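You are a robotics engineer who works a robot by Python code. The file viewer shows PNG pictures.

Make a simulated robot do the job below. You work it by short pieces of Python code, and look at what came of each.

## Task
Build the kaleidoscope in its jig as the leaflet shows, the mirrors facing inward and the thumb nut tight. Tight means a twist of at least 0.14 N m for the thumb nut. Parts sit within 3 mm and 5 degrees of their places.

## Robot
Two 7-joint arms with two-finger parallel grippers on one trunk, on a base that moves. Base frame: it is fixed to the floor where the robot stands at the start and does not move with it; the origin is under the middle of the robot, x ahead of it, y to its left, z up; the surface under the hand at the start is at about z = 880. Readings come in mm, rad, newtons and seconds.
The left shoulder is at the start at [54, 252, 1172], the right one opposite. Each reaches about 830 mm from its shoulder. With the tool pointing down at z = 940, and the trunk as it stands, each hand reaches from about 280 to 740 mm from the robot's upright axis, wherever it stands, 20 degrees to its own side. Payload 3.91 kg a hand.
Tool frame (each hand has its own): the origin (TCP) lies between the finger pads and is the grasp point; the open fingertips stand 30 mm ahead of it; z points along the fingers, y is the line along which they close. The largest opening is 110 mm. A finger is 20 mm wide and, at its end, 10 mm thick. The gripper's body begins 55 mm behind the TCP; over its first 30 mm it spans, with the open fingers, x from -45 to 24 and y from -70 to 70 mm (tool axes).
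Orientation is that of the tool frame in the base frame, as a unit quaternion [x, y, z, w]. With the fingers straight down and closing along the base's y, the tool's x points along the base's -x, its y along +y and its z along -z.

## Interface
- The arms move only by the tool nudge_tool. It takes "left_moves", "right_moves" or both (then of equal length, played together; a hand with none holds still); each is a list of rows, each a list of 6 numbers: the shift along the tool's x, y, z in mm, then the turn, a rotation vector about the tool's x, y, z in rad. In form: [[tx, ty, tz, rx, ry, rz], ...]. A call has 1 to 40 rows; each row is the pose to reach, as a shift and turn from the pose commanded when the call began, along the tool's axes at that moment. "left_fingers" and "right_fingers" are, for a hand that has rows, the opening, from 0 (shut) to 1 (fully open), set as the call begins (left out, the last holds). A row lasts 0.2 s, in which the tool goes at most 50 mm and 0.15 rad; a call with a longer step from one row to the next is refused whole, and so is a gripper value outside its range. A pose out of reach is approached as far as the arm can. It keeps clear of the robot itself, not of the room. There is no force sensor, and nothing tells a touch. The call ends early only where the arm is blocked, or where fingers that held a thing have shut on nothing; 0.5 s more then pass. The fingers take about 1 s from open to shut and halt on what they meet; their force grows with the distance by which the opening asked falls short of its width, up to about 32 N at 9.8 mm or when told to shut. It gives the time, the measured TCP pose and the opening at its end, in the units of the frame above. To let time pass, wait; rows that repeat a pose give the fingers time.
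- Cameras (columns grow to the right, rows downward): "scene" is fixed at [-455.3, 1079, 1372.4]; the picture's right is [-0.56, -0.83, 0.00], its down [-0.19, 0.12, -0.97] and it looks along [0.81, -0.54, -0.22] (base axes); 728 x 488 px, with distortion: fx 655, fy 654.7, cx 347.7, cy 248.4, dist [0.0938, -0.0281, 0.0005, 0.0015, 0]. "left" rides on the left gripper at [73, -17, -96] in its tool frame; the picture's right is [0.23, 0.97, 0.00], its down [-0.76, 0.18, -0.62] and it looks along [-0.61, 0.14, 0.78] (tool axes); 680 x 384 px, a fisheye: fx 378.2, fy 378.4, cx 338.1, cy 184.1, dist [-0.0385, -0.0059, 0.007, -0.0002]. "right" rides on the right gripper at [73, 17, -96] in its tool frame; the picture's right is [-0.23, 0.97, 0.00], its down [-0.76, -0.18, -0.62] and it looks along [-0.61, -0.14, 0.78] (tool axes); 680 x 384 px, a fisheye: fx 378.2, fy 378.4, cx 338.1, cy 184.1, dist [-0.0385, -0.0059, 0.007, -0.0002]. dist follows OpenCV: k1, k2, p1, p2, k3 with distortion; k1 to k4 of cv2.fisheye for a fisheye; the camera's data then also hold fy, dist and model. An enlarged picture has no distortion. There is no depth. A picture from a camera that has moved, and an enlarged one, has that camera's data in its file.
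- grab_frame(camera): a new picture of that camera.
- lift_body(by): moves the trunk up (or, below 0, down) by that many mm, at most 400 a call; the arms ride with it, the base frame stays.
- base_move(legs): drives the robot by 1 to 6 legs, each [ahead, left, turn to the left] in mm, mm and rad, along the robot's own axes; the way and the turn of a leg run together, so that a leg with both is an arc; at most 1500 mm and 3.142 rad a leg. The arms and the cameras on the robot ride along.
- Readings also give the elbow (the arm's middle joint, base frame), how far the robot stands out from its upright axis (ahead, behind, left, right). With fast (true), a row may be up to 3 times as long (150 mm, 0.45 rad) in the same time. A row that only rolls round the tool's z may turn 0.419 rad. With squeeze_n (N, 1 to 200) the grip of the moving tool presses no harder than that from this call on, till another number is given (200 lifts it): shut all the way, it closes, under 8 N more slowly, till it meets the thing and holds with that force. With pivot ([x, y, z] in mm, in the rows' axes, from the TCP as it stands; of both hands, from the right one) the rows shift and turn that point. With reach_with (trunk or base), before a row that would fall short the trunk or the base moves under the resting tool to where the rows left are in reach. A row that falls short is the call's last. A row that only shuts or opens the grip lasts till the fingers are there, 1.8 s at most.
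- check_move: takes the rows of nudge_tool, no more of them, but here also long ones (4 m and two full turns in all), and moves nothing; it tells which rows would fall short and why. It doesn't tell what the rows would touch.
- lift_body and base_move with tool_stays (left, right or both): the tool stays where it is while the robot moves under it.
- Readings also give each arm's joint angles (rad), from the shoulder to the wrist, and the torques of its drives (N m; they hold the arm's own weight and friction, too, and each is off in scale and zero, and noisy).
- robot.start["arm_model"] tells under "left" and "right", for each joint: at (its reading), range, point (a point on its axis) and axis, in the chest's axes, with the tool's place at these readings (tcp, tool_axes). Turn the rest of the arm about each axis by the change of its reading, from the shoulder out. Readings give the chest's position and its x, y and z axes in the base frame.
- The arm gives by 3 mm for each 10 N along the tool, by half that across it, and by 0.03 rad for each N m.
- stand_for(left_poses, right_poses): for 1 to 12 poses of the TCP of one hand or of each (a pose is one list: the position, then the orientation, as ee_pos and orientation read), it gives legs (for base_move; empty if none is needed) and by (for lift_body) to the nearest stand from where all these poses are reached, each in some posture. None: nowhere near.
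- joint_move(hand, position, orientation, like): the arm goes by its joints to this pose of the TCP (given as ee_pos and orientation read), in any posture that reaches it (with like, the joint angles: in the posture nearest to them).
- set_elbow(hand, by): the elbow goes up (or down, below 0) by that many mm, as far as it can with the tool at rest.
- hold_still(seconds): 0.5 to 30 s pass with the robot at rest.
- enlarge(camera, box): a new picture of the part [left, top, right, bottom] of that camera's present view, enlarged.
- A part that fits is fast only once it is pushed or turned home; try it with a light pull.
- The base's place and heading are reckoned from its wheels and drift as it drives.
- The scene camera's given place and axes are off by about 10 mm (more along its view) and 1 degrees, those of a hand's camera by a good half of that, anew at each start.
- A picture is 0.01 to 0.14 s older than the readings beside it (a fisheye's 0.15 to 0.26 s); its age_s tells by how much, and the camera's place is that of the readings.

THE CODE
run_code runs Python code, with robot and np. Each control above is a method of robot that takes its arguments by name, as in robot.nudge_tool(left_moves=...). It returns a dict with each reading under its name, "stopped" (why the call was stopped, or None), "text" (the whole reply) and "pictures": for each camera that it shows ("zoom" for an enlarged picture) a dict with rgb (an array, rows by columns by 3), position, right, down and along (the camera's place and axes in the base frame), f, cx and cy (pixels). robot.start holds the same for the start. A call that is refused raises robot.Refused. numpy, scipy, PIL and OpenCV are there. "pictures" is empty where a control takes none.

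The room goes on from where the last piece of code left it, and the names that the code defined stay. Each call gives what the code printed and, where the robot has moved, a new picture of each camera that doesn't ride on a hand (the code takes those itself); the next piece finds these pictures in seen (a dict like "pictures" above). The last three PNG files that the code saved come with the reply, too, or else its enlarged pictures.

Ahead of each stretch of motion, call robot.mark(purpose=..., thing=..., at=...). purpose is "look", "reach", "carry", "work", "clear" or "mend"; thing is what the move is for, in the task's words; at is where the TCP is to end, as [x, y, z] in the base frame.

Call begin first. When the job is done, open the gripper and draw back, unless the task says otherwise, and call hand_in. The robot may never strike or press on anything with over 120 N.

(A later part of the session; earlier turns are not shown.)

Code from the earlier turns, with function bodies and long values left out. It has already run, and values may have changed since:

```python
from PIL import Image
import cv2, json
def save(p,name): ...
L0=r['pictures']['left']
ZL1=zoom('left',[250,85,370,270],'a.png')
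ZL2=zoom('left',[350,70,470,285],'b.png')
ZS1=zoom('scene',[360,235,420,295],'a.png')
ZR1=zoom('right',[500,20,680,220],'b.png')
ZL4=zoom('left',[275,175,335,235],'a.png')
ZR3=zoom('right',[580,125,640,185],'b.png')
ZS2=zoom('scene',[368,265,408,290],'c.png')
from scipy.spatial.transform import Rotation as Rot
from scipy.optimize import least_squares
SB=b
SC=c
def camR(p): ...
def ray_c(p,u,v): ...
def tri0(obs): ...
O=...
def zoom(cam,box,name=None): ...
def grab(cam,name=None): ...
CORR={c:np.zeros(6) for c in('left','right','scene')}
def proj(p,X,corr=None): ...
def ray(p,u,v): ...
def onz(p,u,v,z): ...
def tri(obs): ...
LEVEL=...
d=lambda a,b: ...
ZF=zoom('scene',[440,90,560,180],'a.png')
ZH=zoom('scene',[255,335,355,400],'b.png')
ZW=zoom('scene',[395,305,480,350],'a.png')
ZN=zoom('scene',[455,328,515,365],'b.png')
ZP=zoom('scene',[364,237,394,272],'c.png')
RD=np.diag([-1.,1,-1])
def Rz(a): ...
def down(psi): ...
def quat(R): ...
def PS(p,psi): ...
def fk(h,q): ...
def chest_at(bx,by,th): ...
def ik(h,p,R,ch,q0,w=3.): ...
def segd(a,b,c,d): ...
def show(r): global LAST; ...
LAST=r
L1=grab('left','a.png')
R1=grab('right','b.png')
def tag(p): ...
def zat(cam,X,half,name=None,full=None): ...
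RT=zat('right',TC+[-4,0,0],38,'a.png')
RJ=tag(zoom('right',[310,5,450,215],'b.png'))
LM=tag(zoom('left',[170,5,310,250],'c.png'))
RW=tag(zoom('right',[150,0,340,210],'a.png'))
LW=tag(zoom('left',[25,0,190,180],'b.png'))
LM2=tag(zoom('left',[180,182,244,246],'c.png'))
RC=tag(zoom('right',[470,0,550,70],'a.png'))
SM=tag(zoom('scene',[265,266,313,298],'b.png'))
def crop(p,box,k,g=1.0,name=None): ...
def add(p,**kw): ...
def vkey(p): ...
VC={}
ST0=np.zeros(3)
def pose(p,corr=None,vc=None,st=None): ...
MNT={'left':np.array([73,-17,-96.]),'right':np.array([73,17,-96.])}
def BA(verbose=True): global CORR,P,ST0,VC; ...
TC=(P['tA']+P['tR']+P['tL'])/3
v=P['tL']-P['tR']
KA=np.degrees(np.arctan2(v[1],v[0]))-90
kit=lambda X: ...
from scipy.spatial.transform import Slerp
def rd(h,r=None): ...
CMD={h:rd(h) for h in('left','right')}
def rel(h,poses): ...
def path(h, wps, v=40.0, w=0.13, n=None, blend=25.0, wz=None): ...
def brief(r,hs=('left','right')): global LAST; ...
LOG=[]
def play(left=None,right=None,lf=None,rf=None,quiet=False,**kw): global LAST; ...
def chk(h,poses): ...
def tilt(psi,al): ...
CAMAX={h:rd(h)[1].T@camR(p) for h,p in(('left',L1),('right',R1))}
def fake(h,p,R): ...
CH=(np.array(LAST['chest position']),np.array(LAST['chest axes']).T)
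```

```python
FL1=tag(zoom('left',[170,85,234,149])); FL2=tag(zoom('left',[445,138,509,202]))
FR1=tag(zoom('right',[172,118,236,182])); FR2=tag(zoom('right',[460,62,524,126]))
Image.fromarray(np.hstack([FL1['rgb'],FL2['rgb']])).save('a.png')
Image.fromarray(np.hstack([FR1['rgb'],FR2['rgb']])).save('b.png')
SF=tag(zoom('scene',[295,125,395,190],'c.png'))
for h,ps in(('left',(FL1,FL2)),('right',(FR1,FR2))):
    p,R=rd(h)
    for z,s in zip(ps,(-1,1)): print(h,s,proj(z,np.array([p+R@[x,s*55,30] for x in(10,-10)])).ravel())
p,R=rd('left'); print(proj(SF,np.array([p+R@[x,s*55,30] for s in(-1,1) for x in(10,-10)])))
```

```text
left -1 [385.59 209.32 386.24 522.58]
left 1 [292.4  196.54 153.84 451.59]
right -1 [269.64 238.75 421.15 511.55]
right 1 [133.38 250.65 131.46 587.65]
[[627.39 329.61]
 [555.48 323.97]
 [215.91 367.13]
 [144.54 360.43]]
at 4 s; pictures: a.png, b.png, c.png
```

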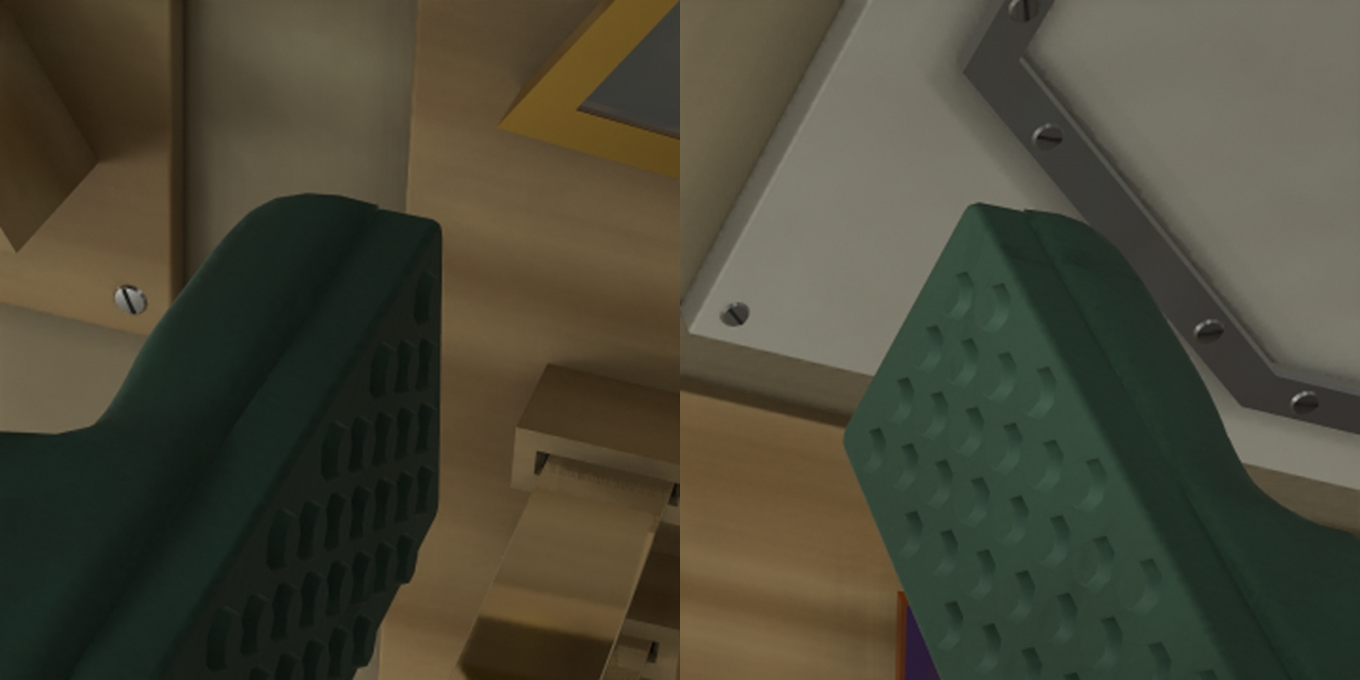

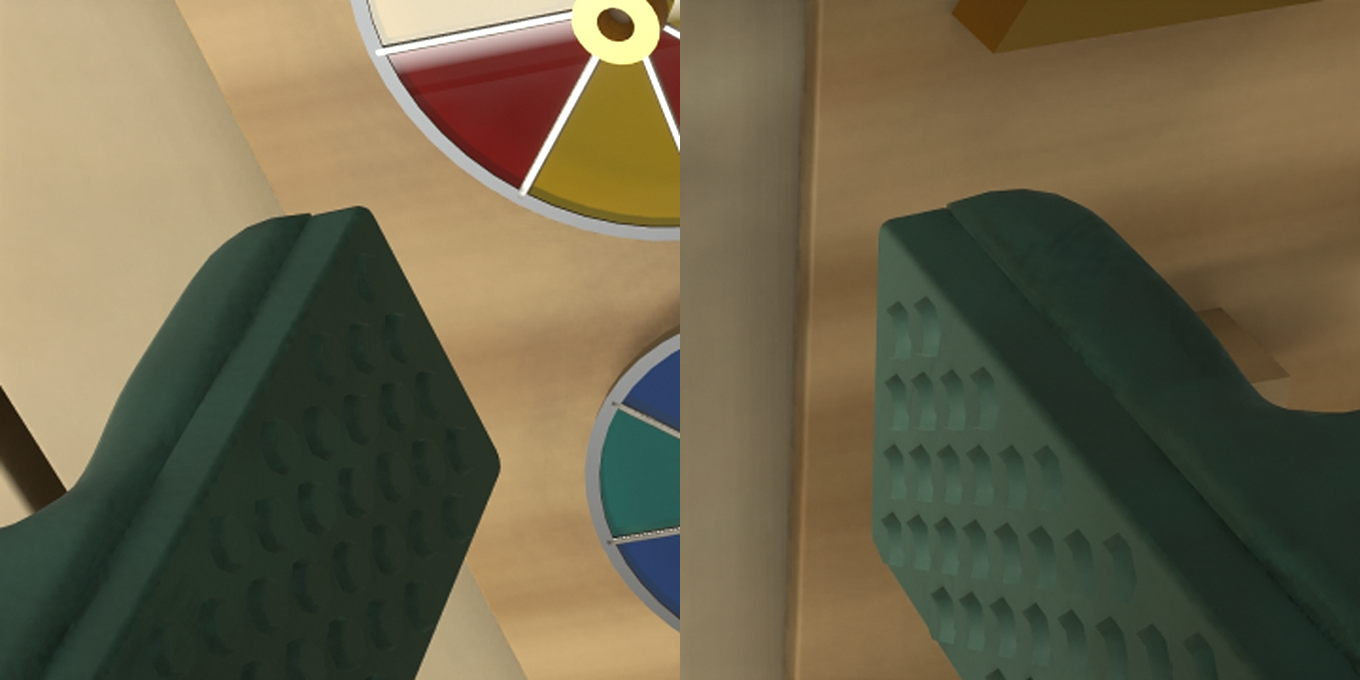

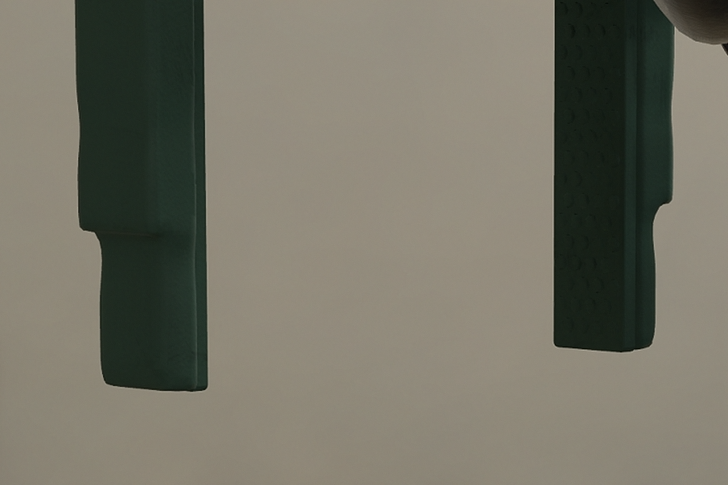

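```python
def camax(s):
    az=np.radians(13.1)*s; pt=np.radians(38.55)
    al=np.array([-np.sin(pt)*np.cos(az),np.sin(pt)*np.sin(az),np.cos(pt)]); ri=np.array([np.sin(az),np.cos(az),0]); return np.array([ri,np.cross(al,ri),al]).T
for h,s in(('left',1),('right',-1)): print(np.degrees(Rot.from_matrix(camax(s).T@CAMAX[h]).as_rotvec()))
CAMAX={'left':camax(1),'right':camax(-1)}
# (picture, view picture of the hand carrying the finger, sx, sy, gap, u, v)
FO=[(FL1,FL1,1,-1,110,442,222),(FL1,FL1,-1,-1,110,439,510),(FL2,FL2,1,1,110,292,202),(FL2,FL2,-1,1,110,162,440),
(FR1,FR1,1,-1,110,367,204),(FR1,FR1,-1,-1,110,502,464),(FR2,FR2,1,1,110,199,221),(FR2,FR2,-1,1,110,192,541),
(SF,FL1,1,-1,110,624,352.5),(SF,FL1,-1,-1,110,554,347),(SF,FL1,1,1,110,208,389),
(ZF,L0,1,1,110,186.5,426),(ZF,L0,-1,-1,110,410,404),(ZF,L0,1,-1,110,463,407.5)]
FP=np.array([9.7,0,30.])
ZC={c:np.zeros(6) for c in CORR}
def toolpose(p,vc=None,st=None):
    o,R=pose(p,ZC,vc,st); Rt=R@CAMAX[p['cam']].T; return o-Rt@MNT[p['cam']],Rt
def BA(verbose=True):
    global CORR,P,VC,ST0,FP,TC,KA
    names=[n for n in O if len(O[n])>1]; cams=['left','right','scene']
    views={}
    for n in names:
        for p,u,v in O[n]:
            e=views.setdefault(vkey(p),dict(p=p,i=[],d=[],w=[])); e['i'].append(names.index(n)); e['d'].append(ray_c(p,u,v)); e['w'].append(1/(0.6/min(p['f'],5000)+0.00012))
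    hv=[k for k in views if k[0]!='scene']; nv=len(hv); fd=[ray_c(o[0],*o[5:]) for o in FO]
    x0=np.concatenate([CORR[c] for c in cams]+[ST0,FP]+[VC.get(k,np.zeros(6)) for k in hv]+[P[n] if n in P else tri(O[n])[0] for n in names])
    def un(x): return {c:x[6*i:6*i+6] for i,c in enumerate(cams)},x[18:21],x[21:24],dict(zip(hv,x[24:24+6*nv].reshape(-1,6))),x[24+6*nv:].reshape(-1,3)
    lev=[[names.index(n) for n in g if n in names] for g in LEVEL]
    def f(x):
        corr,st,fp,vc,pts=un(x); r=[]
        for k,e in views.items():
            o,R=pose(e['p'],corr,vc,st); Y=(pts[e['i']]-o)@R; Y/=np.linalg.norm(Y,axis=1)[:,None]
            r.append((np.cross(e['d'],Y)*np.array(e['w'])[:,None]).ravel())
            if k in vc:
                r.append(vc[k][:3]/0.7); r.append(vc[k][3:]/0.0015)
                p=e['p']
                if 'tcp' in p: r.append((p['position']+vc[k][:3]-p['tcp'][0]-p['tcp'][1]@MNT[k[0]])/0.7)
        for c in cams:
            s=1 if c=='scene' else .55
            r.append(corr[c][:3]/(7*s)); r.append(corr[c][3:]/(0.0125*s))
        r.append(st/[4,4,.4]); r.append((fp-[9.7,0,30])/[.4,.3,.7])
        for g in lev:
            zz=pts[g,2]; r.append((zz-zz.mean())/0.15)
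        for (p,pv,sx,sy,g,u,v),d_ in zip(FO,fd):
            t,Rt=toolpose(pv,vc,st); o,R=pose(p,corr,vc,st); Y=(t+Rt@[sx*fp[0],sy*(g/2+fp[1]),fp[2]]-o)@R
            r.append(np.cross(d_,Y)/(0.3 if p['cam']=='scene' else 0.15))
        return np.concatenate(r)
    s=least_squares(f,x0,x_scale='jac',loss='soft_l1',f_scale=2,max_nfev=25)
    CORR,ST0,FP,vc,pts=un(s.x); VC.update(vc); P=dict(zip(names,pts))
    TC=(P['tA']+P['tR']+P['tL'])/3
    KA=np.mean([(np.degrees(np.arctan2(*(P[n]-TC)[1::-1]))-a+180)%360-180 for n,a in(('tA',180),('tR',-60),('tL',60))])
    print('cost',s.cost,len(s.fun),'stand',ST0,'FP',FP,'finger res',np.linalg.norm(s.fun[-3*len(FO):].reshape(-1,3),axis=1),'TC',TC,KA)
    for c in cams: print(c,CORR[c][:3],np.degrees(CORR[c][3:]))
    if verbose:
        for k in hv: print(k[0],np.array(k[1:]),VC[k][:3],np.degrees(VC[k][3:]))
        for n in names: print(n,P[n],tri(O[n])[1])
BA()
for wps in ([([470,230,1215],down(15)),([490,120,1180],tilt(78,30))],[([450,230,1195],down(15)),([470,120,1160],tilt(70,30))],[([480,240,1215],down(15)),([530,110,1170],tilt(88,38))],[([450,220,1190],down(15)),([460,170,1130],down(30))]):
    chk('right',path('right',wps))
```

```text
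[0.02 0.1  0.04]
[ 0.    0.11 -0.02]
cost 68.62501333873439 504 stand [-1.07 -1.26  0.  ] FP [ 9.7   0.74 30.23] finger res [0.64 0.66 0.22 0.23 0.34 0.19 0.09 0.16 1.4  1.   0.55 1.82 1.38 3.11] TC [ 535.11  325.83 1056.73] 7.464988867955924
left [ -3.35  -2.81 -10.44] [0.01 0.25 0.35]
right [-1.98  4.46 -2.8 ] [-0.24  0.28 -0.11]
scene [-2.75  4.29 -6.35] [ 1.36 -0.22  0.16]
left [ 220.1  300.6 1410.7] [0.21 0.01 0.62] [-0.    0.09 -0.03]
right [ 289.9   65.6 1333.5] [-0.24 -0.05  0.86] [ 0.06 -0.05  0.04]
right [ 346.9  280.9 1334.1] [0.91 1.2  0.25] [-0.02  0.01 -0.02]
left [ 245.2  540.2 1412.8] [ 0.01 -0.82 -1.11] [ 0.04 -0.04 -0.06]
tA [ 503.38  321.67 1056.79] [0.09, 0.12, 0.22, 0.14, 0.19]
tR [ 554.56  300.59 1056.64] [0.18, 0.27, 0.39, 0.25, 0.68]
tL [ 547.4   355.22 1056.75] [0.34, 0.19, 0.8, 0.16, 1.22]
tip [ 563.39  329.59 1122.03] [0.26, 0.54, 0.82, 0.58]
j1 [481.7  262.53 887.75] [0.14, 0.13, 0.08, 0.27, 0.02, 0.14]
j2 [467.27 373.38 887.74] [0.04, 0.43, 0.39, 0.2, 0.02, 0.3]
j4 [588.3  389.13 887.75] [0.15, 0.22, 0.04, 0.19, 0.21, 0.23]
m1 [409.26 434.44 887.73] [0.37, 0.28, 0.14, 0.19]
m2 [397.62 525.58 887.73] [0.03, 0.08, 0.39, 0.29]
w1 [454.11  47.66 887.77] [0.07, 0.08, 0.5, 0.09, 0.36]
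w2 [433.37 207.94 887.75] [0.23, 0.25, 0.09, 0.27, 0.21, 0.01]
w4 [722.23 245.11 887.74] [0.27, 0.05, 0.19, 0.08, 0.27, 0.37, 0.09]
nut [470.31  85.79 900.32] [0.06, 0.19, 0.1, 0.17, 0.29]
s1 [457.49 184.86 895.21] [0.13, 0.11, 0.09, 0.09, 0.06]
s2 [463.83 135.16 895.19] [0.14, 0.19, 0.25, 0.15, 0.09]
blue [672.35 157.1  909.31] [0.26, 0.06, 0.32, 0.07, 0.08]
red [553.44 142.01 909.32] [0.23, 0.21, 0.23, 0.07]
cA [445.02 487.98 908.13] [0.56, 0.66, 1.61, 0.4, 0.14]
cR [504.04 460.8  908.1 ] [0.26, 1.15, 0.86, 0.75, 0.82]
cL [497.99 525.47 908.14] [0.49, 0.29, 0.14, 0.17, 0.29]
M1R [ 580.41  488.56 1064.6 ] [0.24, 0.2, 0.43]
M1L [ 576.74  516.14 1064.61] [0.31, 0.11, 0.24]
M2R [ 624.99  494.3  1064.57] [0.1, 0.05, 0.14]
M2L [ 621.07  521.94 1064.6 ] [0.16, 0.12, 0.11]
M3R [ 659.63  498.83 1064.59] [0.24, 0.24]
M3L [ 655.7   526.32 1064.61] [0.1, 0.1]
j3 [602.41 278.08 887.74] [0.04, 0.04]
m3 [688.31 470.35 887.77] [0.11, 0.08, 0.26, 0.14]
w3 [743.21  84.83 887.72] [0.06, 0.52, 0.48]
every row is in reach
every row is in reach
right hand would fall short: row 13, 14, 15 (row 13: joint 7 at its end (1 is at the shoulder); short by 3.0 mm and 0.035 rad; another posture of the arm reaches the last pose; with reach_with the robot looks for a place from which the rows are in reach)
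every row is in reach
at 4 s; pictures: scene
```

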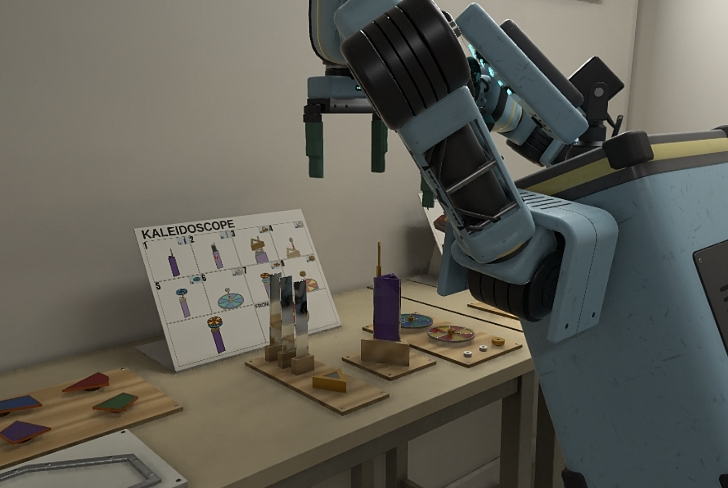

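```python
CMD['right']=toolpose(RT); CMD['left']=toolpose(LM)
tgt=(np.array([470,125,1150.]),tilt(70,30)); f_=fake('right',*tgt); print(f_['position'],proj(f_,np.array([TC-[0,0,168],TC,TC+[0,0,180]])))
pa=path('right',[([450,230,1195],down(15)),tgt]); chk('right',pa)
robot.mark(purpose='clear',thing='tube',at=[470,125,1150])
r=play(right=pa)
R2=tag(grab('right','a.png'))
```

```text
[ 415.99   26.3  1196.64] [[354.71  33.25]
 [379.16 161.86]
 [408.69 358.42]]
every row is in reach
t 6.3 stopped None chest [117.0, 212.4, 1180.2] chest axes: [[0.9044, 0.1609, -0.3952], [-0.1751, 0.9845, 0.0002], [0.3892, 0.069, 0.9186]]
right [ 469.1  126.8 1151.7] err [-0.9  1.8  1.7] [-0.22 -0.02  0.08] gap 109.9 
  q [2.04, 0.956, -1.079, 2.349, -1.356, 1.443, -2.735] tau [12.22, -2.07, 6.82, -2.42, -0.24, -0.42, 0.03] elbow [433.8, -248.2, 1201.7]
at 6 s; pictures: scene, a.png
```

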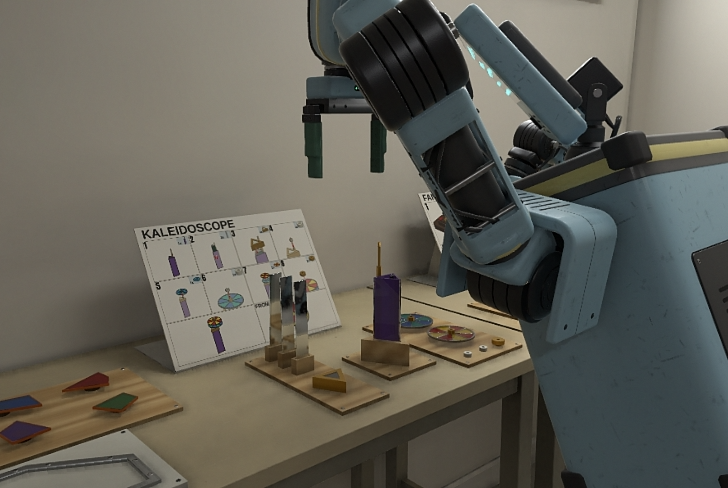

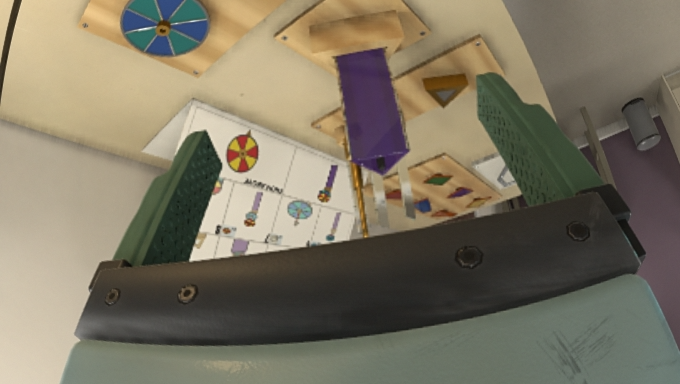

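```python
R2a=tag(zoom('right',[340,130,425,235],'a.png'))
R2b=tag(zoom('right',[265,0,500,150],'b.png'))
R2c=tag(zoom('right',[75,0,275,200],'c.png'))
```

```text
at 6 s; pictures: a.png, b.png, c.png
```

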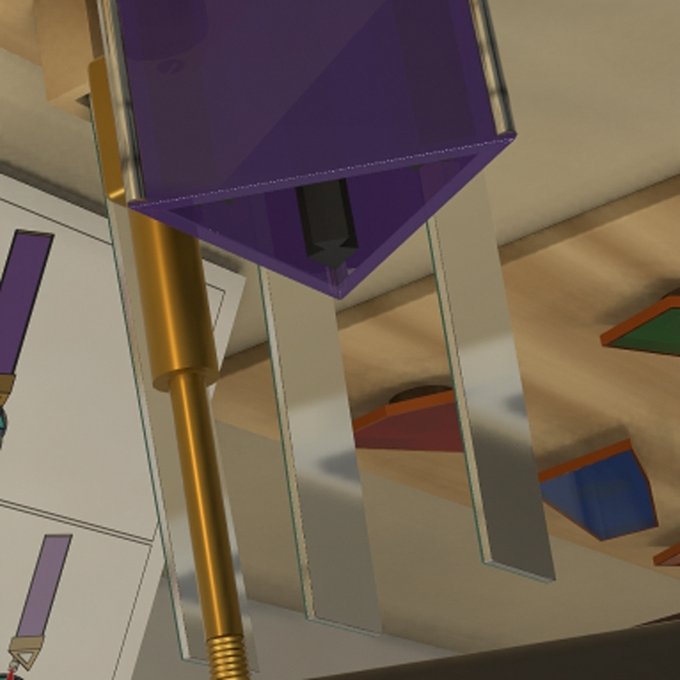

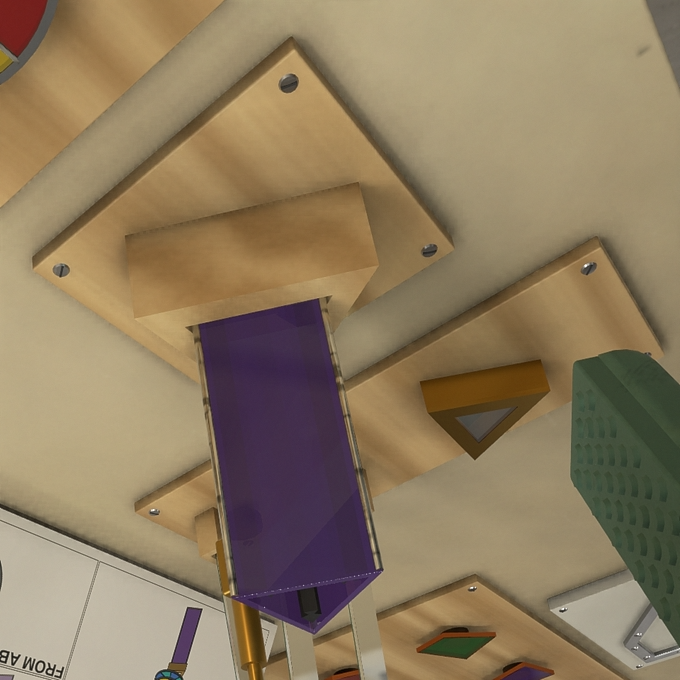

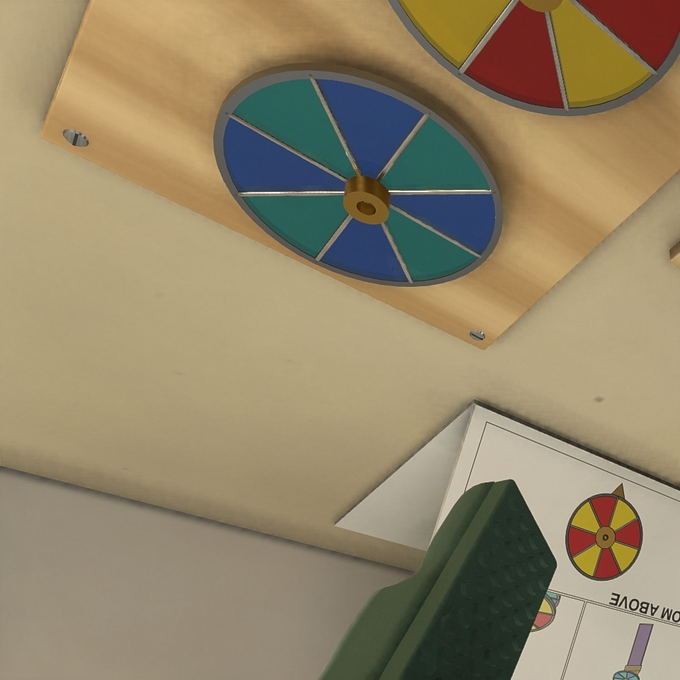

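```python
add(R2a,tA=(516,137),tR=(127,206),tL=(340,299),M1R=(487.5,561.5),M1L=(551,580.5),M2R=(311,618),M2L=(378,635),M3R=(185.5,658.5),sh=(186,381))
add(R2b,j1=(289,83),j2=(429.5,250.5),j3=(61,270),m1=(589,268.5),m3=(154,511.5),cA=(549.5,391),cR=(425.5,407),cL=(475,460))
add(R2c,w3=(76,137.5),w4=(477.5,335.5),blue=(365.5,208))
add(ZS2,sh=(223,67)); add(ZP,sh=(364,408)); add(RT,sh=(368,611)); add(ZR3,sh=(379,525)); add(ZL4,sh=(320.5,511))
BA()
def K2W(X): return TC+np.array(X,float)@Rz(KA).T
def tubelines():
    Ls=[]
    for r_ in (16,13):
        Ls.append(K2W([[2*r_*np.cos(a),2*r_*np.sin(a),0] for a in np.radians([60,180,300,60])]))
    return Ls
def over(p,lines,name=None,k=1,box=None,g=0.7,cols=((0,255,0),)):
    box=box or (0,0,p['rgb'].shape[1],p['rgb'].shape[0])
    im=crop(p,box,k,g).copy()
    for i,Ln in enumerate(lines):
        uv=(proj(p,np.array(Ln))-box[:2]+.5)*k-.5
        cv2.polylines(im,[np.round(uv*16).astype(np.int32)],False,cols[i%len(cols)],1,cv2.LINE_AA,4)
    if name: Image.fromarray(im).save(name)
    return im
over(ZS2,tubelines(),'a.png'); over(R2a,tubelines(),'b.png',2,(100,100,540,320)); _=over(LW,tubelines(),'c.png',4,(330,420,500,630))
```

```text
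cost 135.10730813521317 588 stand [ 0.71 -2.48  0.16] FP [ 9.69  0.72 30.07] finger res [1.09 0.28 0.28 0.33 0.65 0.09 0.39 0.35 1.55 0.95 0.83 2.03 1.59 3.06] TC [ 536.9   326.21 1056.66] 7.656230653978611
left [ -3.42  -2.84 -10.55] [-0.04  0.28  0.28]
right [-1.69  4.58 -2.79] [-0.22  0.19 -0.09]
scene [ 0.12  4.4  -7.6 ] [ 1.38 -0.41  0.17]
left [ 220.1  300.6 1410.7] [0.09 0.1  0.83] [-0.01  0.07 -0.07]
right [ 289.9   65.6 1333.5] [-0.07 -0.17  1.19] [ 0.07 -0.11  0.1 ]
right [ 346.9  280.9 1334.1] [1.96 0.95 0.28] [ 0.02 -0.09  0.2 ]
left [ 245.2  540.2 1412.8] [ 0.13 -0.79 -0.88] [ 0.03 -0.04  0.06]
right [ 415.9   28.2 1197.2] [-1.29  0.19  0.24] [-0.07  0.37 -1.05]
tA [ 505.14  321.96 1056.74] [0.14, 0.13, 0.23, 0.25, 0.12, 0.21]
tR [ 556.48  300.98 1056.54] [0.13, 0.26, 0.48, 0.26, 0.71, 0.06]
tL [ 549.08  355.69 1056.69] [0.44, 0.19, 0.66, 0.18, 1.22, 0.24]
tip [ 564.98  330.07 1122.27] [0.23, 0.55, 0.76, 0.52]
j1 [483.65 262.57 887.46] [0.14, 0.15, 0.16, 0.23, 0.06, 0.13, 0.26]
j2 [468.88 373.58 887.47] [0.04, 0.53, 0.43, 0.15, 0.06, 0.38, 0.11]
j4 [590.12 389.7  887.5 ] [0.17, 0.27, 0.15, 0.18, 0.28, 0.21]
m1 [410.51 434.57 887.46] [0.36, 0.2, 0.14, 0.21, 0.1]
m2 [398.6  525.81 887.46] [0.09, 0.2, 0.46, 0.36]
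w1 [456.64  47.36 887.51] [0.18, 0.09, 0.5, 0.12, 0.35]
w2 [435.4  207.84 887.48] [0.28, 0.25, 0.06, 0.3, 0.17, 0.02]
w4 [724.8  245.88 887.51] [0.36, 0.24, 0.15, 0.2, 0.35, 0.42, 0.01, 0.2]
nut [472.75  85.6  900.07] [0.06, 0.19, 0.05, 0.14, 0.3]
s1 [459.62 184.77 894.96] [0.07, 0.1, 0.09, 0.07, 0.05]
s2 [466.12 135.03 894.94] [0.09, 0.21, 0.21, 0.13, 0.06]
blue [675.05 157.55 909.18] [0.18, 0.11, 0.22, 0.07, 0.11, 0.22]
red [555.8  142.14 909.18] [0.25, 0.21, 0.26, 0.06]
cA [446.35 488.26 907.82] [0.4, 0.62, 1.85, 0.39, 0.28, 0.45]
cR [505.6  461.09 907.69] [0.12, 0.79, 0.95, 0.98, 1.47, 1.62]
cL [499.19 525.97 907.85] [0.46, 0.13, 0.01, 0.16, 0.38, 0.35]
M1R [ 581.01  489.49 1065.18] [0.16, 0.3, 0.52, 0.27]
M1L [ 577.35  517.02 1065.11] [0.23, 0.21, 0.35, 0.25]
M2R [ 625.58  495.39 1065.18] [0.12, 0.24, 0.35, 0.3]
M2L [ 621.88  522.97 1065.14] [0.12, 0.14, 0.14, 0.18]
M3R [ 660.15  500.1  1065.23] [0.26, 0.33, 0.13]
M3L [ 656.42  527.51 1065.16] [0.08, 0.08]
j3 [604.64 278.52 887.47] [0.1, 0.1, 0.04]
m3 [690.08 471.43 887.5 ] [0.06, 0.15, 0.09, 0.31, 0.22]
w3 [746.06  85.44 887.48] [0.35, 0.62, 0.4, 0.37]
sh [ 565.81  330.02 1072.72] [0.08, 0.07, 0.27, 0.4, 0.11, 0.24]
at 6 s; pictures: a.png, b.png, c.png
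```

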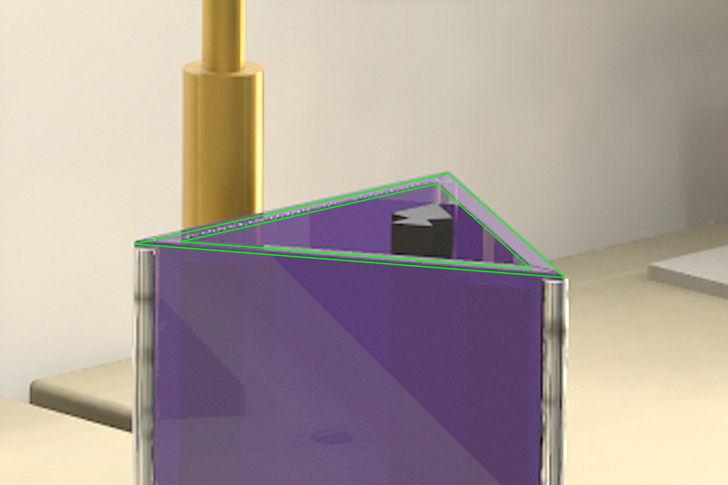

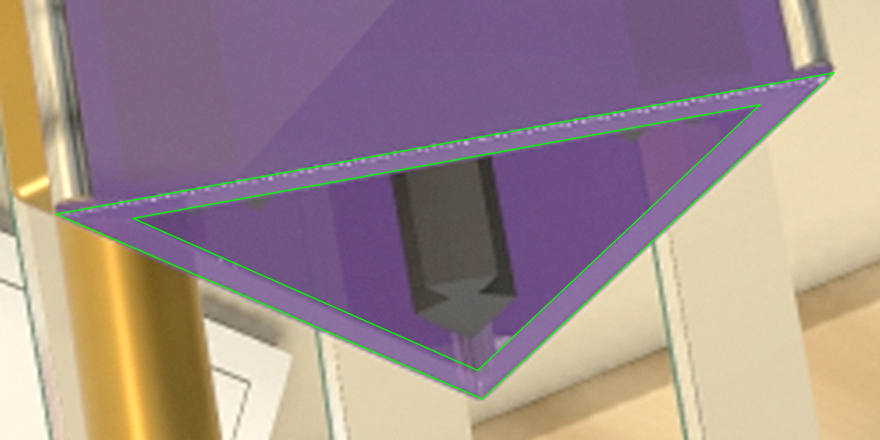

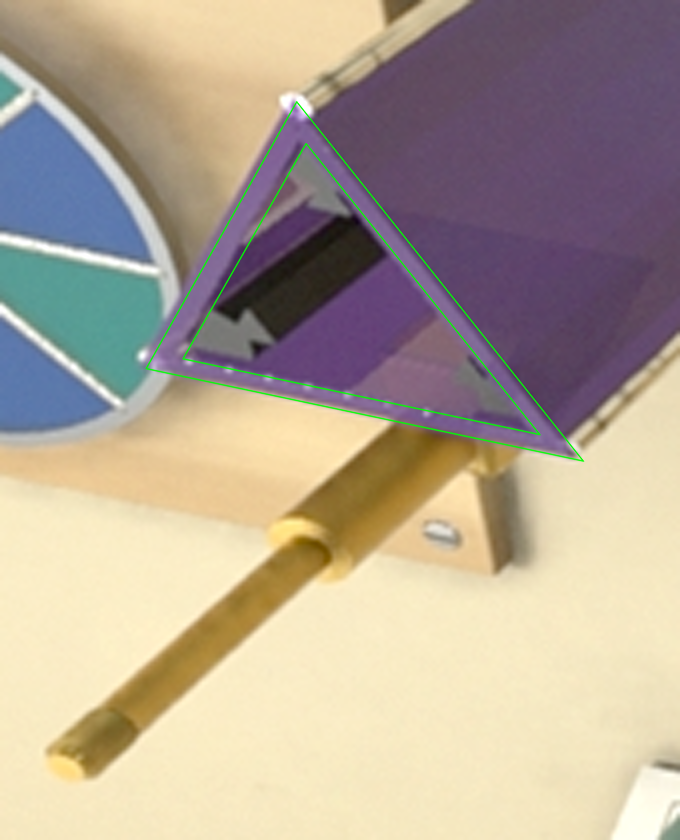

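```python
print(proj(ZH,onz(SB,453,366,908)),proj(ZH,onz(SB,436,324,908)),proj(ZH,onz(SB,347,351,908)))
capl=lambda:[[P['cA'],P['cR'],P['cL'],P['cA']]]
over(ZH,capl(),'a.png',3,(400,230,680,440))
A=over(R2b,capl(),None,4,(410,345,570,475)); B=over(LM,capl(),None,4,(300,170,460,300)); Image.fromarray(np.hstack([A,B])).save('b.png')
_=over(RC,capl(),'c.png')
```

```text
[661.69 345.49] [622.29 248.16] [416.04 310.73]
at 6 s; pictures: a.png, b.png, c.png
```

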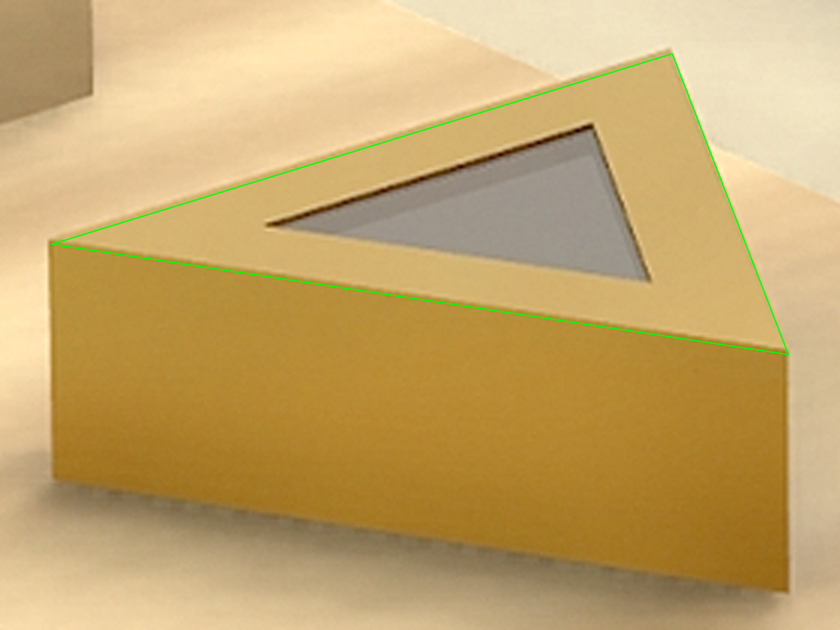

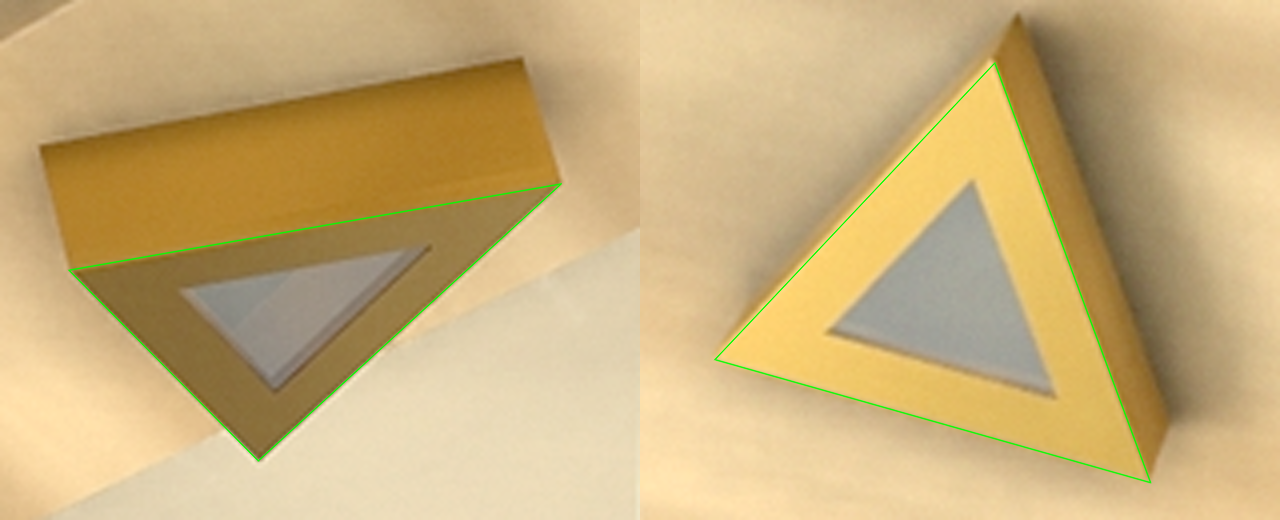

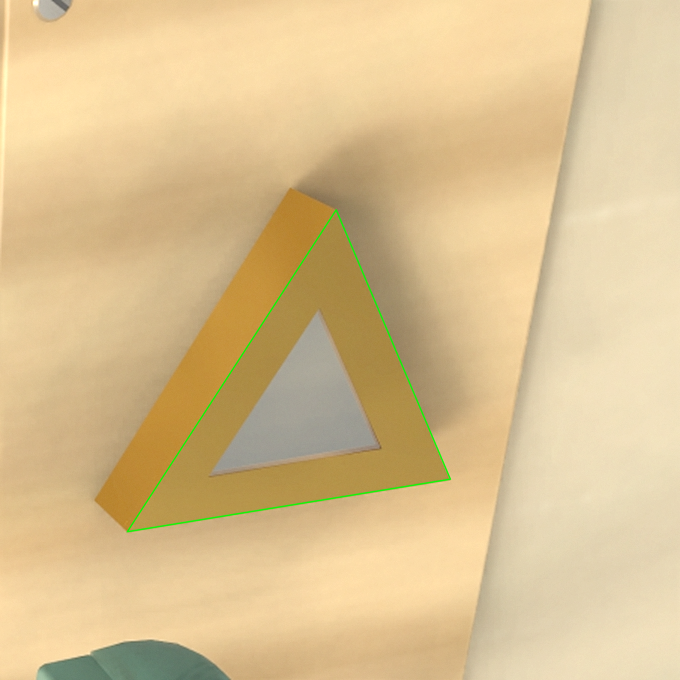

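```python
def fix(n,p,u=None,v=None):
    O[n]=[o for o in O[n] if o[0] is not p]
    if u is not None: O[n].append((p,u,v))
fix('cA',LM,388.5,185.5);fix('cR',LM,318.5,259.5);fix('cR',R2b,427.5,412);fix('tL',LW,475,535);fix('tR',LW,367,512);fix('cR',ZR1);fix('tip',LW,346.5,611);fix('tip',ZR1)
import inspect
def BA(verbose=True):
    global CORR,P,VC,ST0,FP,TC,KA
    names=[n for n in O if len(O[n])>1]; cams=['left','right','scene']
    views={}
    for n in names:
        for p,u,v in O[n]:
            e=views.setdefault(vkey(p),dict(p=p,i=[],d=[],w=[])); e['i'].append(names.index(n)); e['d'].append(ray_c(p,u,v)); e['w'].append(1/(0.6/min(p['f'],5000)+0.00012))
    hv=[k for k in views if k[0]!='scene']; nv=len(hv); fd=[ray_c(o[0],*o[5:]) for o in FO]
    pri={}
    for k in hv:
        p=views[k]['p']; t,R=toolpose(p,{},np.zeros(3))
        if 'tcp' in p: t=(t+p['tcp'][0])/2; R=Rot.from_matrix([R,p['tcp'][1]]).mean().as_matrix()
        pri[k]=(t,R)
    x0=np.concatenate([CORR[c] for c in cams]+[ST0,FP]+[VC.get(k,np.zeros(6)) for k in hv]+[P[n] if n in P else tri(O[n])[0] for n in names])
    def un(x): return {c:x[6*i:6*i+6] for i,c in enumerate(cams)},x[18:21],x[21:24],dict(zip(hv,x[24:24+6*nv].reshape(-1,6))),x[24+6*nv:].reshape(-1,3)
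    lev=[[names.index(n) for n in g if n in names] for g in LEVEL]
    def dev(k,vc):
        t,R=toolpose(views[k]['p'],vc,np.zeros(3)); return t-pri[k][0],Rot.from_matrix(pri[k][1].T@R).as_rotvec()
    def f(x):
        corr,st,fp,vc,pts=un(x); r=[]
        for k,e in views.items():
            o,R=pose(e['p'],corr,vc,st); Y=(pts[e['i']]-o)@R; Y/=np.linalg.norm(Y,axis=1)[:,None]
            r.append((np.cross(e['d'],Y)*np.array(e['w'])[:,None]).ravel())
            if k in vc:
                a,b=dev(k,vc); r.append(a/0.8); r.append(b/[.003,.003,.005])
        for c in cams:
            s=1 if c=='scene' else .55
            r.append(corr[c][:3]/(np.array([7,7,14])*s)); r.append(corr[c][3:]/(0.0125*s))
        r.append(st/[4,4,.4]); r.append((fp-[9.7,0,30])/[.4,.4,.7])
        for g in lev:
            zz=pts[g,2]; r.append((zz-zz.mean())/0.15)
        for (p,pv,sx,sy,g,u,v),d_ in zip(FO,fd):
            t,Rt=toolpose(pv,vc,st); o,R=pose(p,corr,vc,st); Y=(t+Rt@[sx*fp[0],sy*(g/2+fp[1]),fp[2]]-o)@R
            r.append(np.cross(d_,Y)/(0.3 if p['cam']=='scene' else 0.15))
        return np.concatenate(r)
    s=least_squares(f,x0,x_scale='jac',loss='soft_l1',f_scale=2,max_nfev=12)
    CORR,ST0,FP,vc,pts=un(s.x); VC.update(vc); P=dict(zip(names,pts))
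    TC=(P['tA']+P['tR']+P['tL'])/3
    KA=np.mean([(np.degrees(np.arctan2(*(P[n]-TC)[1::-1]))-a+180)%360-180 for n,a in(('tA',180),('tR',-60),('tL',60))])
    print('cost',s.cost,len(s.fun),'stand',ST0,'FP',FP,'finger res',np.linalg.norm(s.fun[-3*len(FO):].reshape(-1,3),axis=1),'TC',TC,KA)
    for c in cams: print(c,CORR[c][:3],np.degrees(CORR[c][3:]))
    for k in hv: a,b=dev(k,VC); print(k[0],np.array(k[1:]),a,np.degrees(b))
    for n in names:
        e=tri(O[n])[1]
        if verbose or max(e)>.6: print(n,P[n],e)
BA(False)
print({k:P[k] for k in P if k[0]=='M'})
q0=np.array(LAST['left_joint angles']); CH=(np.array(LAST['chest position']),np.array(LAST['chest axes']).T)
q1,e,pts=ik('left',np.array([560,501,1160.]),down(7.5),CH,np.array([2.35,0.6,-1.25,1.45,-1.15,1.8,-2.3])); print(q1,e)
for s in np.linspace(0,1,9):
    t,R,pts=fk('left',q0+s*(q1-q0)); print((CH[0]+CH[1]@t).round(),(CH[1]@R)[:,2],(CH[0]+CH[1]@pts[3]).round())
```

```text
cost 60.84442910672938 573 stand [ 0.   -1.69  0.08] FP [ 9.69  0.73 29.96] finger res [0.96 0.41 0.26 0.19 0.47 0.19 0.26 0.11 1.   0.57 0.74 1.24 1.21 3.3 ] TC [ 535.84  326.11 1057.17] 7.5501030539931735
left [ -3.35  -2.69 -10.63] [-0.01  0.26  0.3 ]
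right [-1.43  4.67 -2.93] [-0.21  0.1  -0.13]
scene [-0.47  3.76 -5.39] [ 1.36 -0.34  0.17]
left [ 220.1  300.6 1410.7] [ 0.08 -0.19  0.6 ] [-0.01  0.09  0.03]
right [ 289.9   65.6 1333.5] [-0.08  0.12  1.01] [-0.18 -0.15 -0.16]
right [ 346.9  280.9 1334.1] [ 1.18  0.9  -0.3 ] [-0.13 -0.08 -0.21]
left [ 245.2  540.2 1412.8] [-0.45 -0.88 -0.4 ] [-0.11 -0.04 -0.05]
right [ 415.9   28.2 1197.2] [-0.53  0.04 -0.77] [0.22 0.22 1.21]
w3 [744.24  85.54 888.25] [0.27, 0.64, 0.41, 0.4]
{'M1R': array([ 580.19,  488.92, 1065.52]), 'M1L': array([ 576.6 ,  516.41, 1065.45]), 'M2R': array([ 624.7 ,  494.76, 1065.51]), 'M2L': array([ 621.06,  522.3 , 1065.46]), 'M3R': array([ 659.22,  499.41, 1065.55]), 'M3L': array([ 655.48,  526.8 , 1065.5 ])}
[ 2.26  0.64 -1.45  1.53 -1.35  1.86 -2.24] 0.007900732980157445
[ 314.  570. 1317.] [ 0. -0. -1.] [  42.  686. 1417.]
[ 302.  648. 1306.] [ 0.13 -0.16 -0.98] [   6.  730. 1355.]
[ 304.  703. 1268.] [ 0.21 -0.31 -0.93] [   1.  765. 1285.]
[ 331.  726. 1219.] [ 0.22 -0.44 -0.87] [  27.  788. 1220.]
[ 379.  715. 1175.] [ 0.18 -0.53 -0.83] [  80.  798. 1173.]
[ 436.  675. 1147.] [ 0.1  -0.54 -0.84] [ 150.  792. 1153.]
[ 489.  616. 1138.] [ 0.01 -0.46 -0.89] [ 223.  771. 1163.]
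[ 531.  554. 1143.] [-0.03 -0.28 -0.96] [ 286.  734. 1199.]
[ 560.  501. 1160.] [-0. -0. -1.] [ 329.  683. 1255.]
at 6 s; pictures: none, as the robot has not moved
```

```python
M1=(P['M1R']+P['M1L'])/2
Rg=tilt(KA,-1.6); tp=M1-Rg[:,2]*95
robot.mark(purpose='reach',thing='first mirror',at=[float(x) for x in M1-Rg[:,2]*21])
r=robot.joint_move(hand='left',position=[float(x) for x in tp],orientation=quat(Rg),like=[2.3,0.6,-1.35,1.45,-1.25,1.82,-2.27])
CMD['left']=(tp,Rg); brief(r)
L2=tag(grab('left','a.png'))
```

```text
t 11.1 stopped None chest [116.7, 212.7, 1180.7] 
left [ 582.   504.8 1160.2] err [ 0.97  1.78 -0.25] [ 0.01 -0.22  0.02] gap 109.9 
  q [2.255, 0.578, -1.459, 1.405, -1.356, 1.881, -2.307] tau [18.5, -0.7, 8.0, -0.84, 0.0, -0.04, 0.06] elbow [344.3, 668.4, 1256.3]
right [ 468.5  127.8 1151.6] err [-1.5  2.8  1.6] [ 0.03 -0.08 -0.17] gap 109.9 
  q [2.037, 0.96, -1.077, 2.353, -1.358, 1.44, -2.731] tau [11.97, -1.02, 6.77, -2.13, -0.33, -0.45, 0.0] elbow [430.9, -246.6, 1195.8]
at 11 s; pictures: scene, a.png
```

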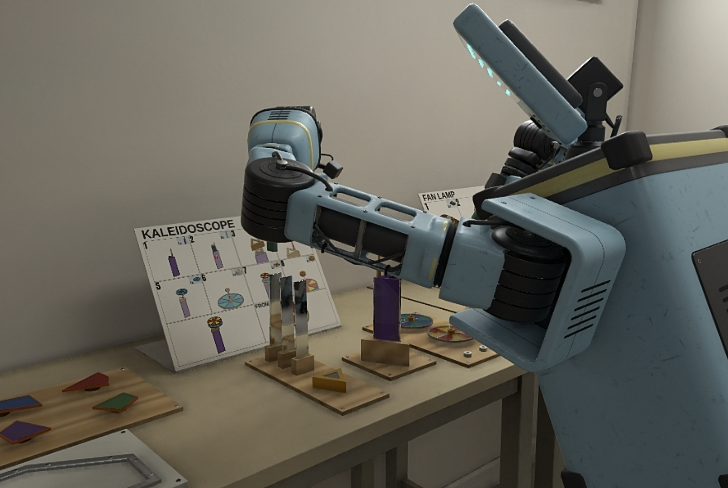

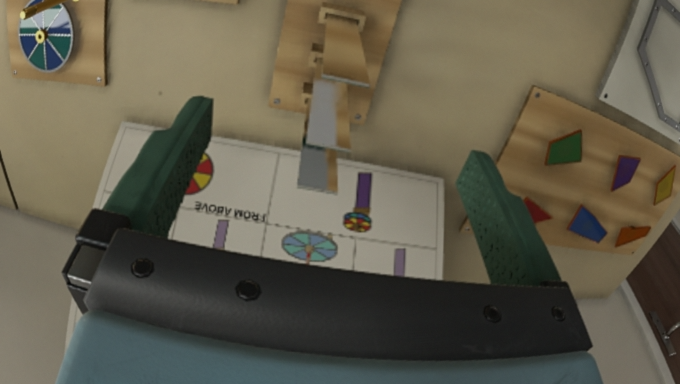

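```python
L2a=tag(zoom('left',[260,0,410,135],'a.png'))
L2b=tag(zoom('left',[280,120,370,205],'b.png'))
L2c=tag(zoom('left',[0,0,130,100],'c.png'))
print(proj(L2a,np.array([P['M1R'],P['M1L'],P['m3']])),proj(L2b,np.array([P['M2R'],P['M2L'],P['M3R'],P['M3L']])))
```

```text
[[270.49 418.76]
 [471.61 463.33]
 [ 93.03 518.75]] [[193.56 231.09]
 [491.38 288.14]
 [133.05 527.57]
 [406.89 574.21]]
at 11 s; pictures: a.png, b.png, c.png
```

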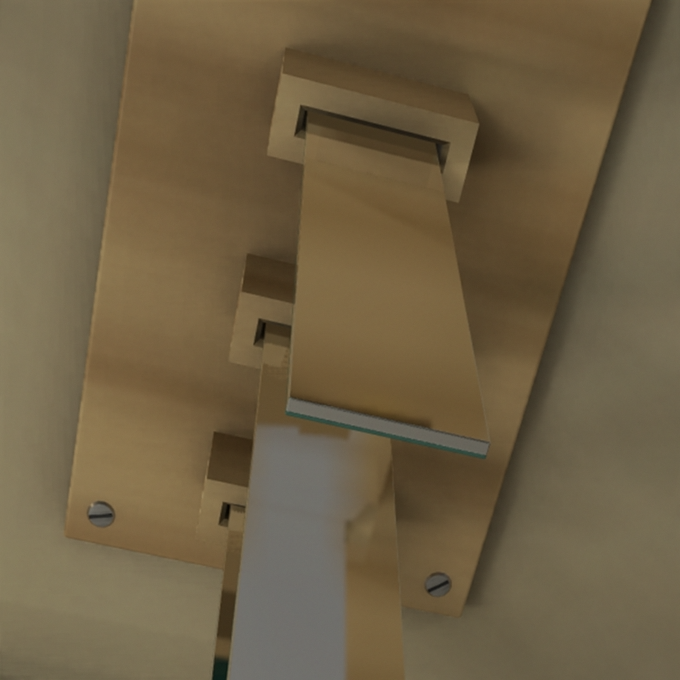

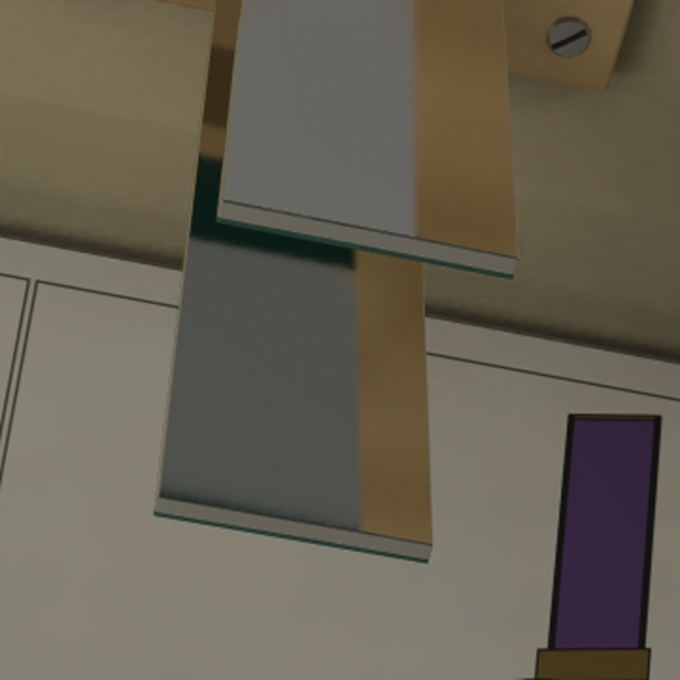

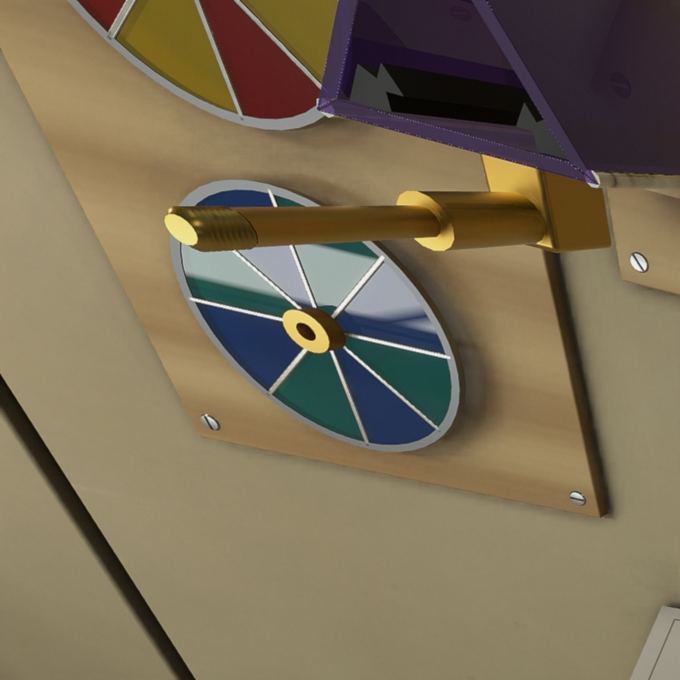

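```python
add(L2a,M1R=(287.5,405),M1L=(487.5,450.5),m3=(101,514),m4=(438,584.5))
add(L2b,M2R=(218,210.5),M2L=(515.5,268),M3R=(156,506),M3L=(430.5,553.5))
add(L2c,tip=(181,229),sh=(425.5,220.5),blue=(305.5,331),w3=(210,422.5),w4=(577,498),j4=(639,262),tR=(318,111),tL=(600,187.5))
BA(False)
t,R=toolpose(L2a); print(t,t-CMD['left'][0],np.degrees(Rot.from_matrix(R@CMD['left'][1].T).as_rotvec()))
for n in('M1R','M1L'): print(n,P[n],R.T@(P[n]-t))
S2=tag(zoom('scene',[258,235,330,283],'a.png'))
print(proj(S2,np.array([t+R@[x,s*55.7,30] for s in(-1,1) for x in(9.7,-9.7)])))
```

```text
cost 874.4646852443655 631 stand [-0.04 -1.65  0.09] FP [ 9.69  0.71 29.95] finger res [1.09 0.25 0.5  0.14 0.41 0.22 0.31 0.09 0.99 0.57 0.8  1.55 1.46 3.06] TC [ 535.73  326.22 1057.16] 7.544197352327028
left [ -3.42  -2.67 -10.53] [-0.    0.27  0.3 ]
right [-1.42  4.66 -2.92] [-0.21  0.1  -0.15]
scene [-0.43  3.79 -5.22] [ 1.36 -0.34  0.16]
left [ 220.1  300.6 1410.7] [ 0.02 -0.16  0.63] [0.01 0.08 0.03]
right [ 289.9   65.6 1333.5] [-0.07  0.13  1.02] [-0.18 -0.16 -0.16]
right [ 346.9  280.9 1334.1] [ 1.09  0.97 -0.31] [-0.12 -0.08 -0.21]
left [ 245.2  540.2 1412.8] [-0.6  -0.78 -0.46] [-0.09 -0.03 -0.07]
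right [ 415.9   28.2 1197.2] [-0.61  0.07 -0.76] [0.21 0.22 1.19]
left [ 512.6  476.5 1256. ] [ 0.49 -2.62  1.02] [-0.01  0.07  0.01]
j4 [588.72 389.26 888.43] [10.46, 18.86, 8.56, 15.18, 15.43, 19.21, 82.12]
M1R [ 579.83  489.06 1065.55] [0.11, 0.28, 0.62, 0.14, 0.25]
w3 [744.25  85.6  888.36] [0.17, 0.77, 0.4, 0.41, 0.47]
[ 581.58  501.12 1160.18] [ 0.56 -1.9  -0.27] [-0.02 -0.1   0.08]
M1R [ 579.83  489.06 1065.55] [  0.85 -11.65  94.69]
M1L [ 576.32  516.59 1065.48] [ 0.68 16.1  94.74]
[[686.29  82.65]
 [621.43  70.69]
 [197.66 165.11]
 [134.81 151.42]]
at 11 s; pictures: a.png
```

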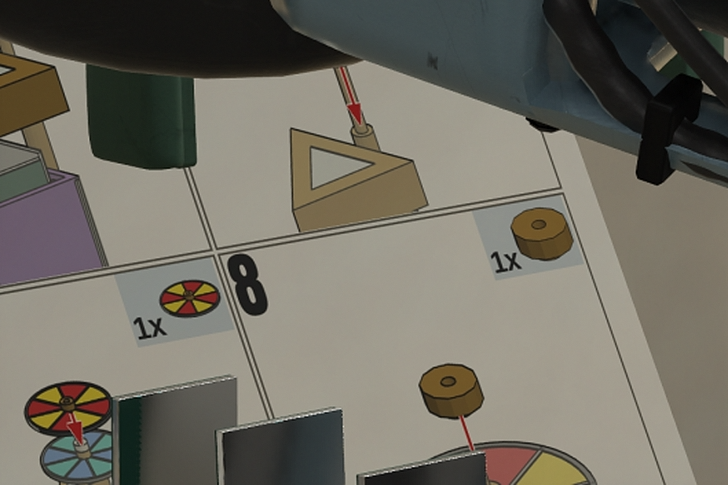

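```python
fix('j4',L2c); add(L2c,j3=(639,262)); FO.append((S2,L2a,1,1,110,197,167.5))
p0,R0c=CMD['left']; tp=p0+R0c@[0.8,2.2,94.7-21.8]
robot.mark(purpose='reach',thing='first mirror',at=[float(x) for x in tp])
r=play(left=path('left',[(tp,R0c)],v=22),lf=44)
L3=tag(grab('left','a.png'))
L3a=tag(zoom('left',[255,70,425,200],'b.png'))
S3=tag(zoom('scene',[270,255,330,295],'c.png'))
```

```text
t 12.5 stopped None chest [116.5, 213.2, 1180.9] chest axes: [[0.9062, 0.1612, -0.3909], [-0.1751, 0.9846, 0.0], [0.3848, 0.0684, 0.9205]]
left [ 577.5  506.2 1087.8] err [-0.43  1.38  0.2 ] [ 0.01 -0.34  0.13] gap 44.1 
  q [2.183, 0.637, -1.571, 1.525, -1.389, 1.719, -2.283] tau [18.36, -1.23, 8.53, -1.28, -0.1, -0.07, 0.01] elbow [335.8, 683.3, 1229.8]
at 13 s; pictures: scene, a.png, b.png, c.png
```

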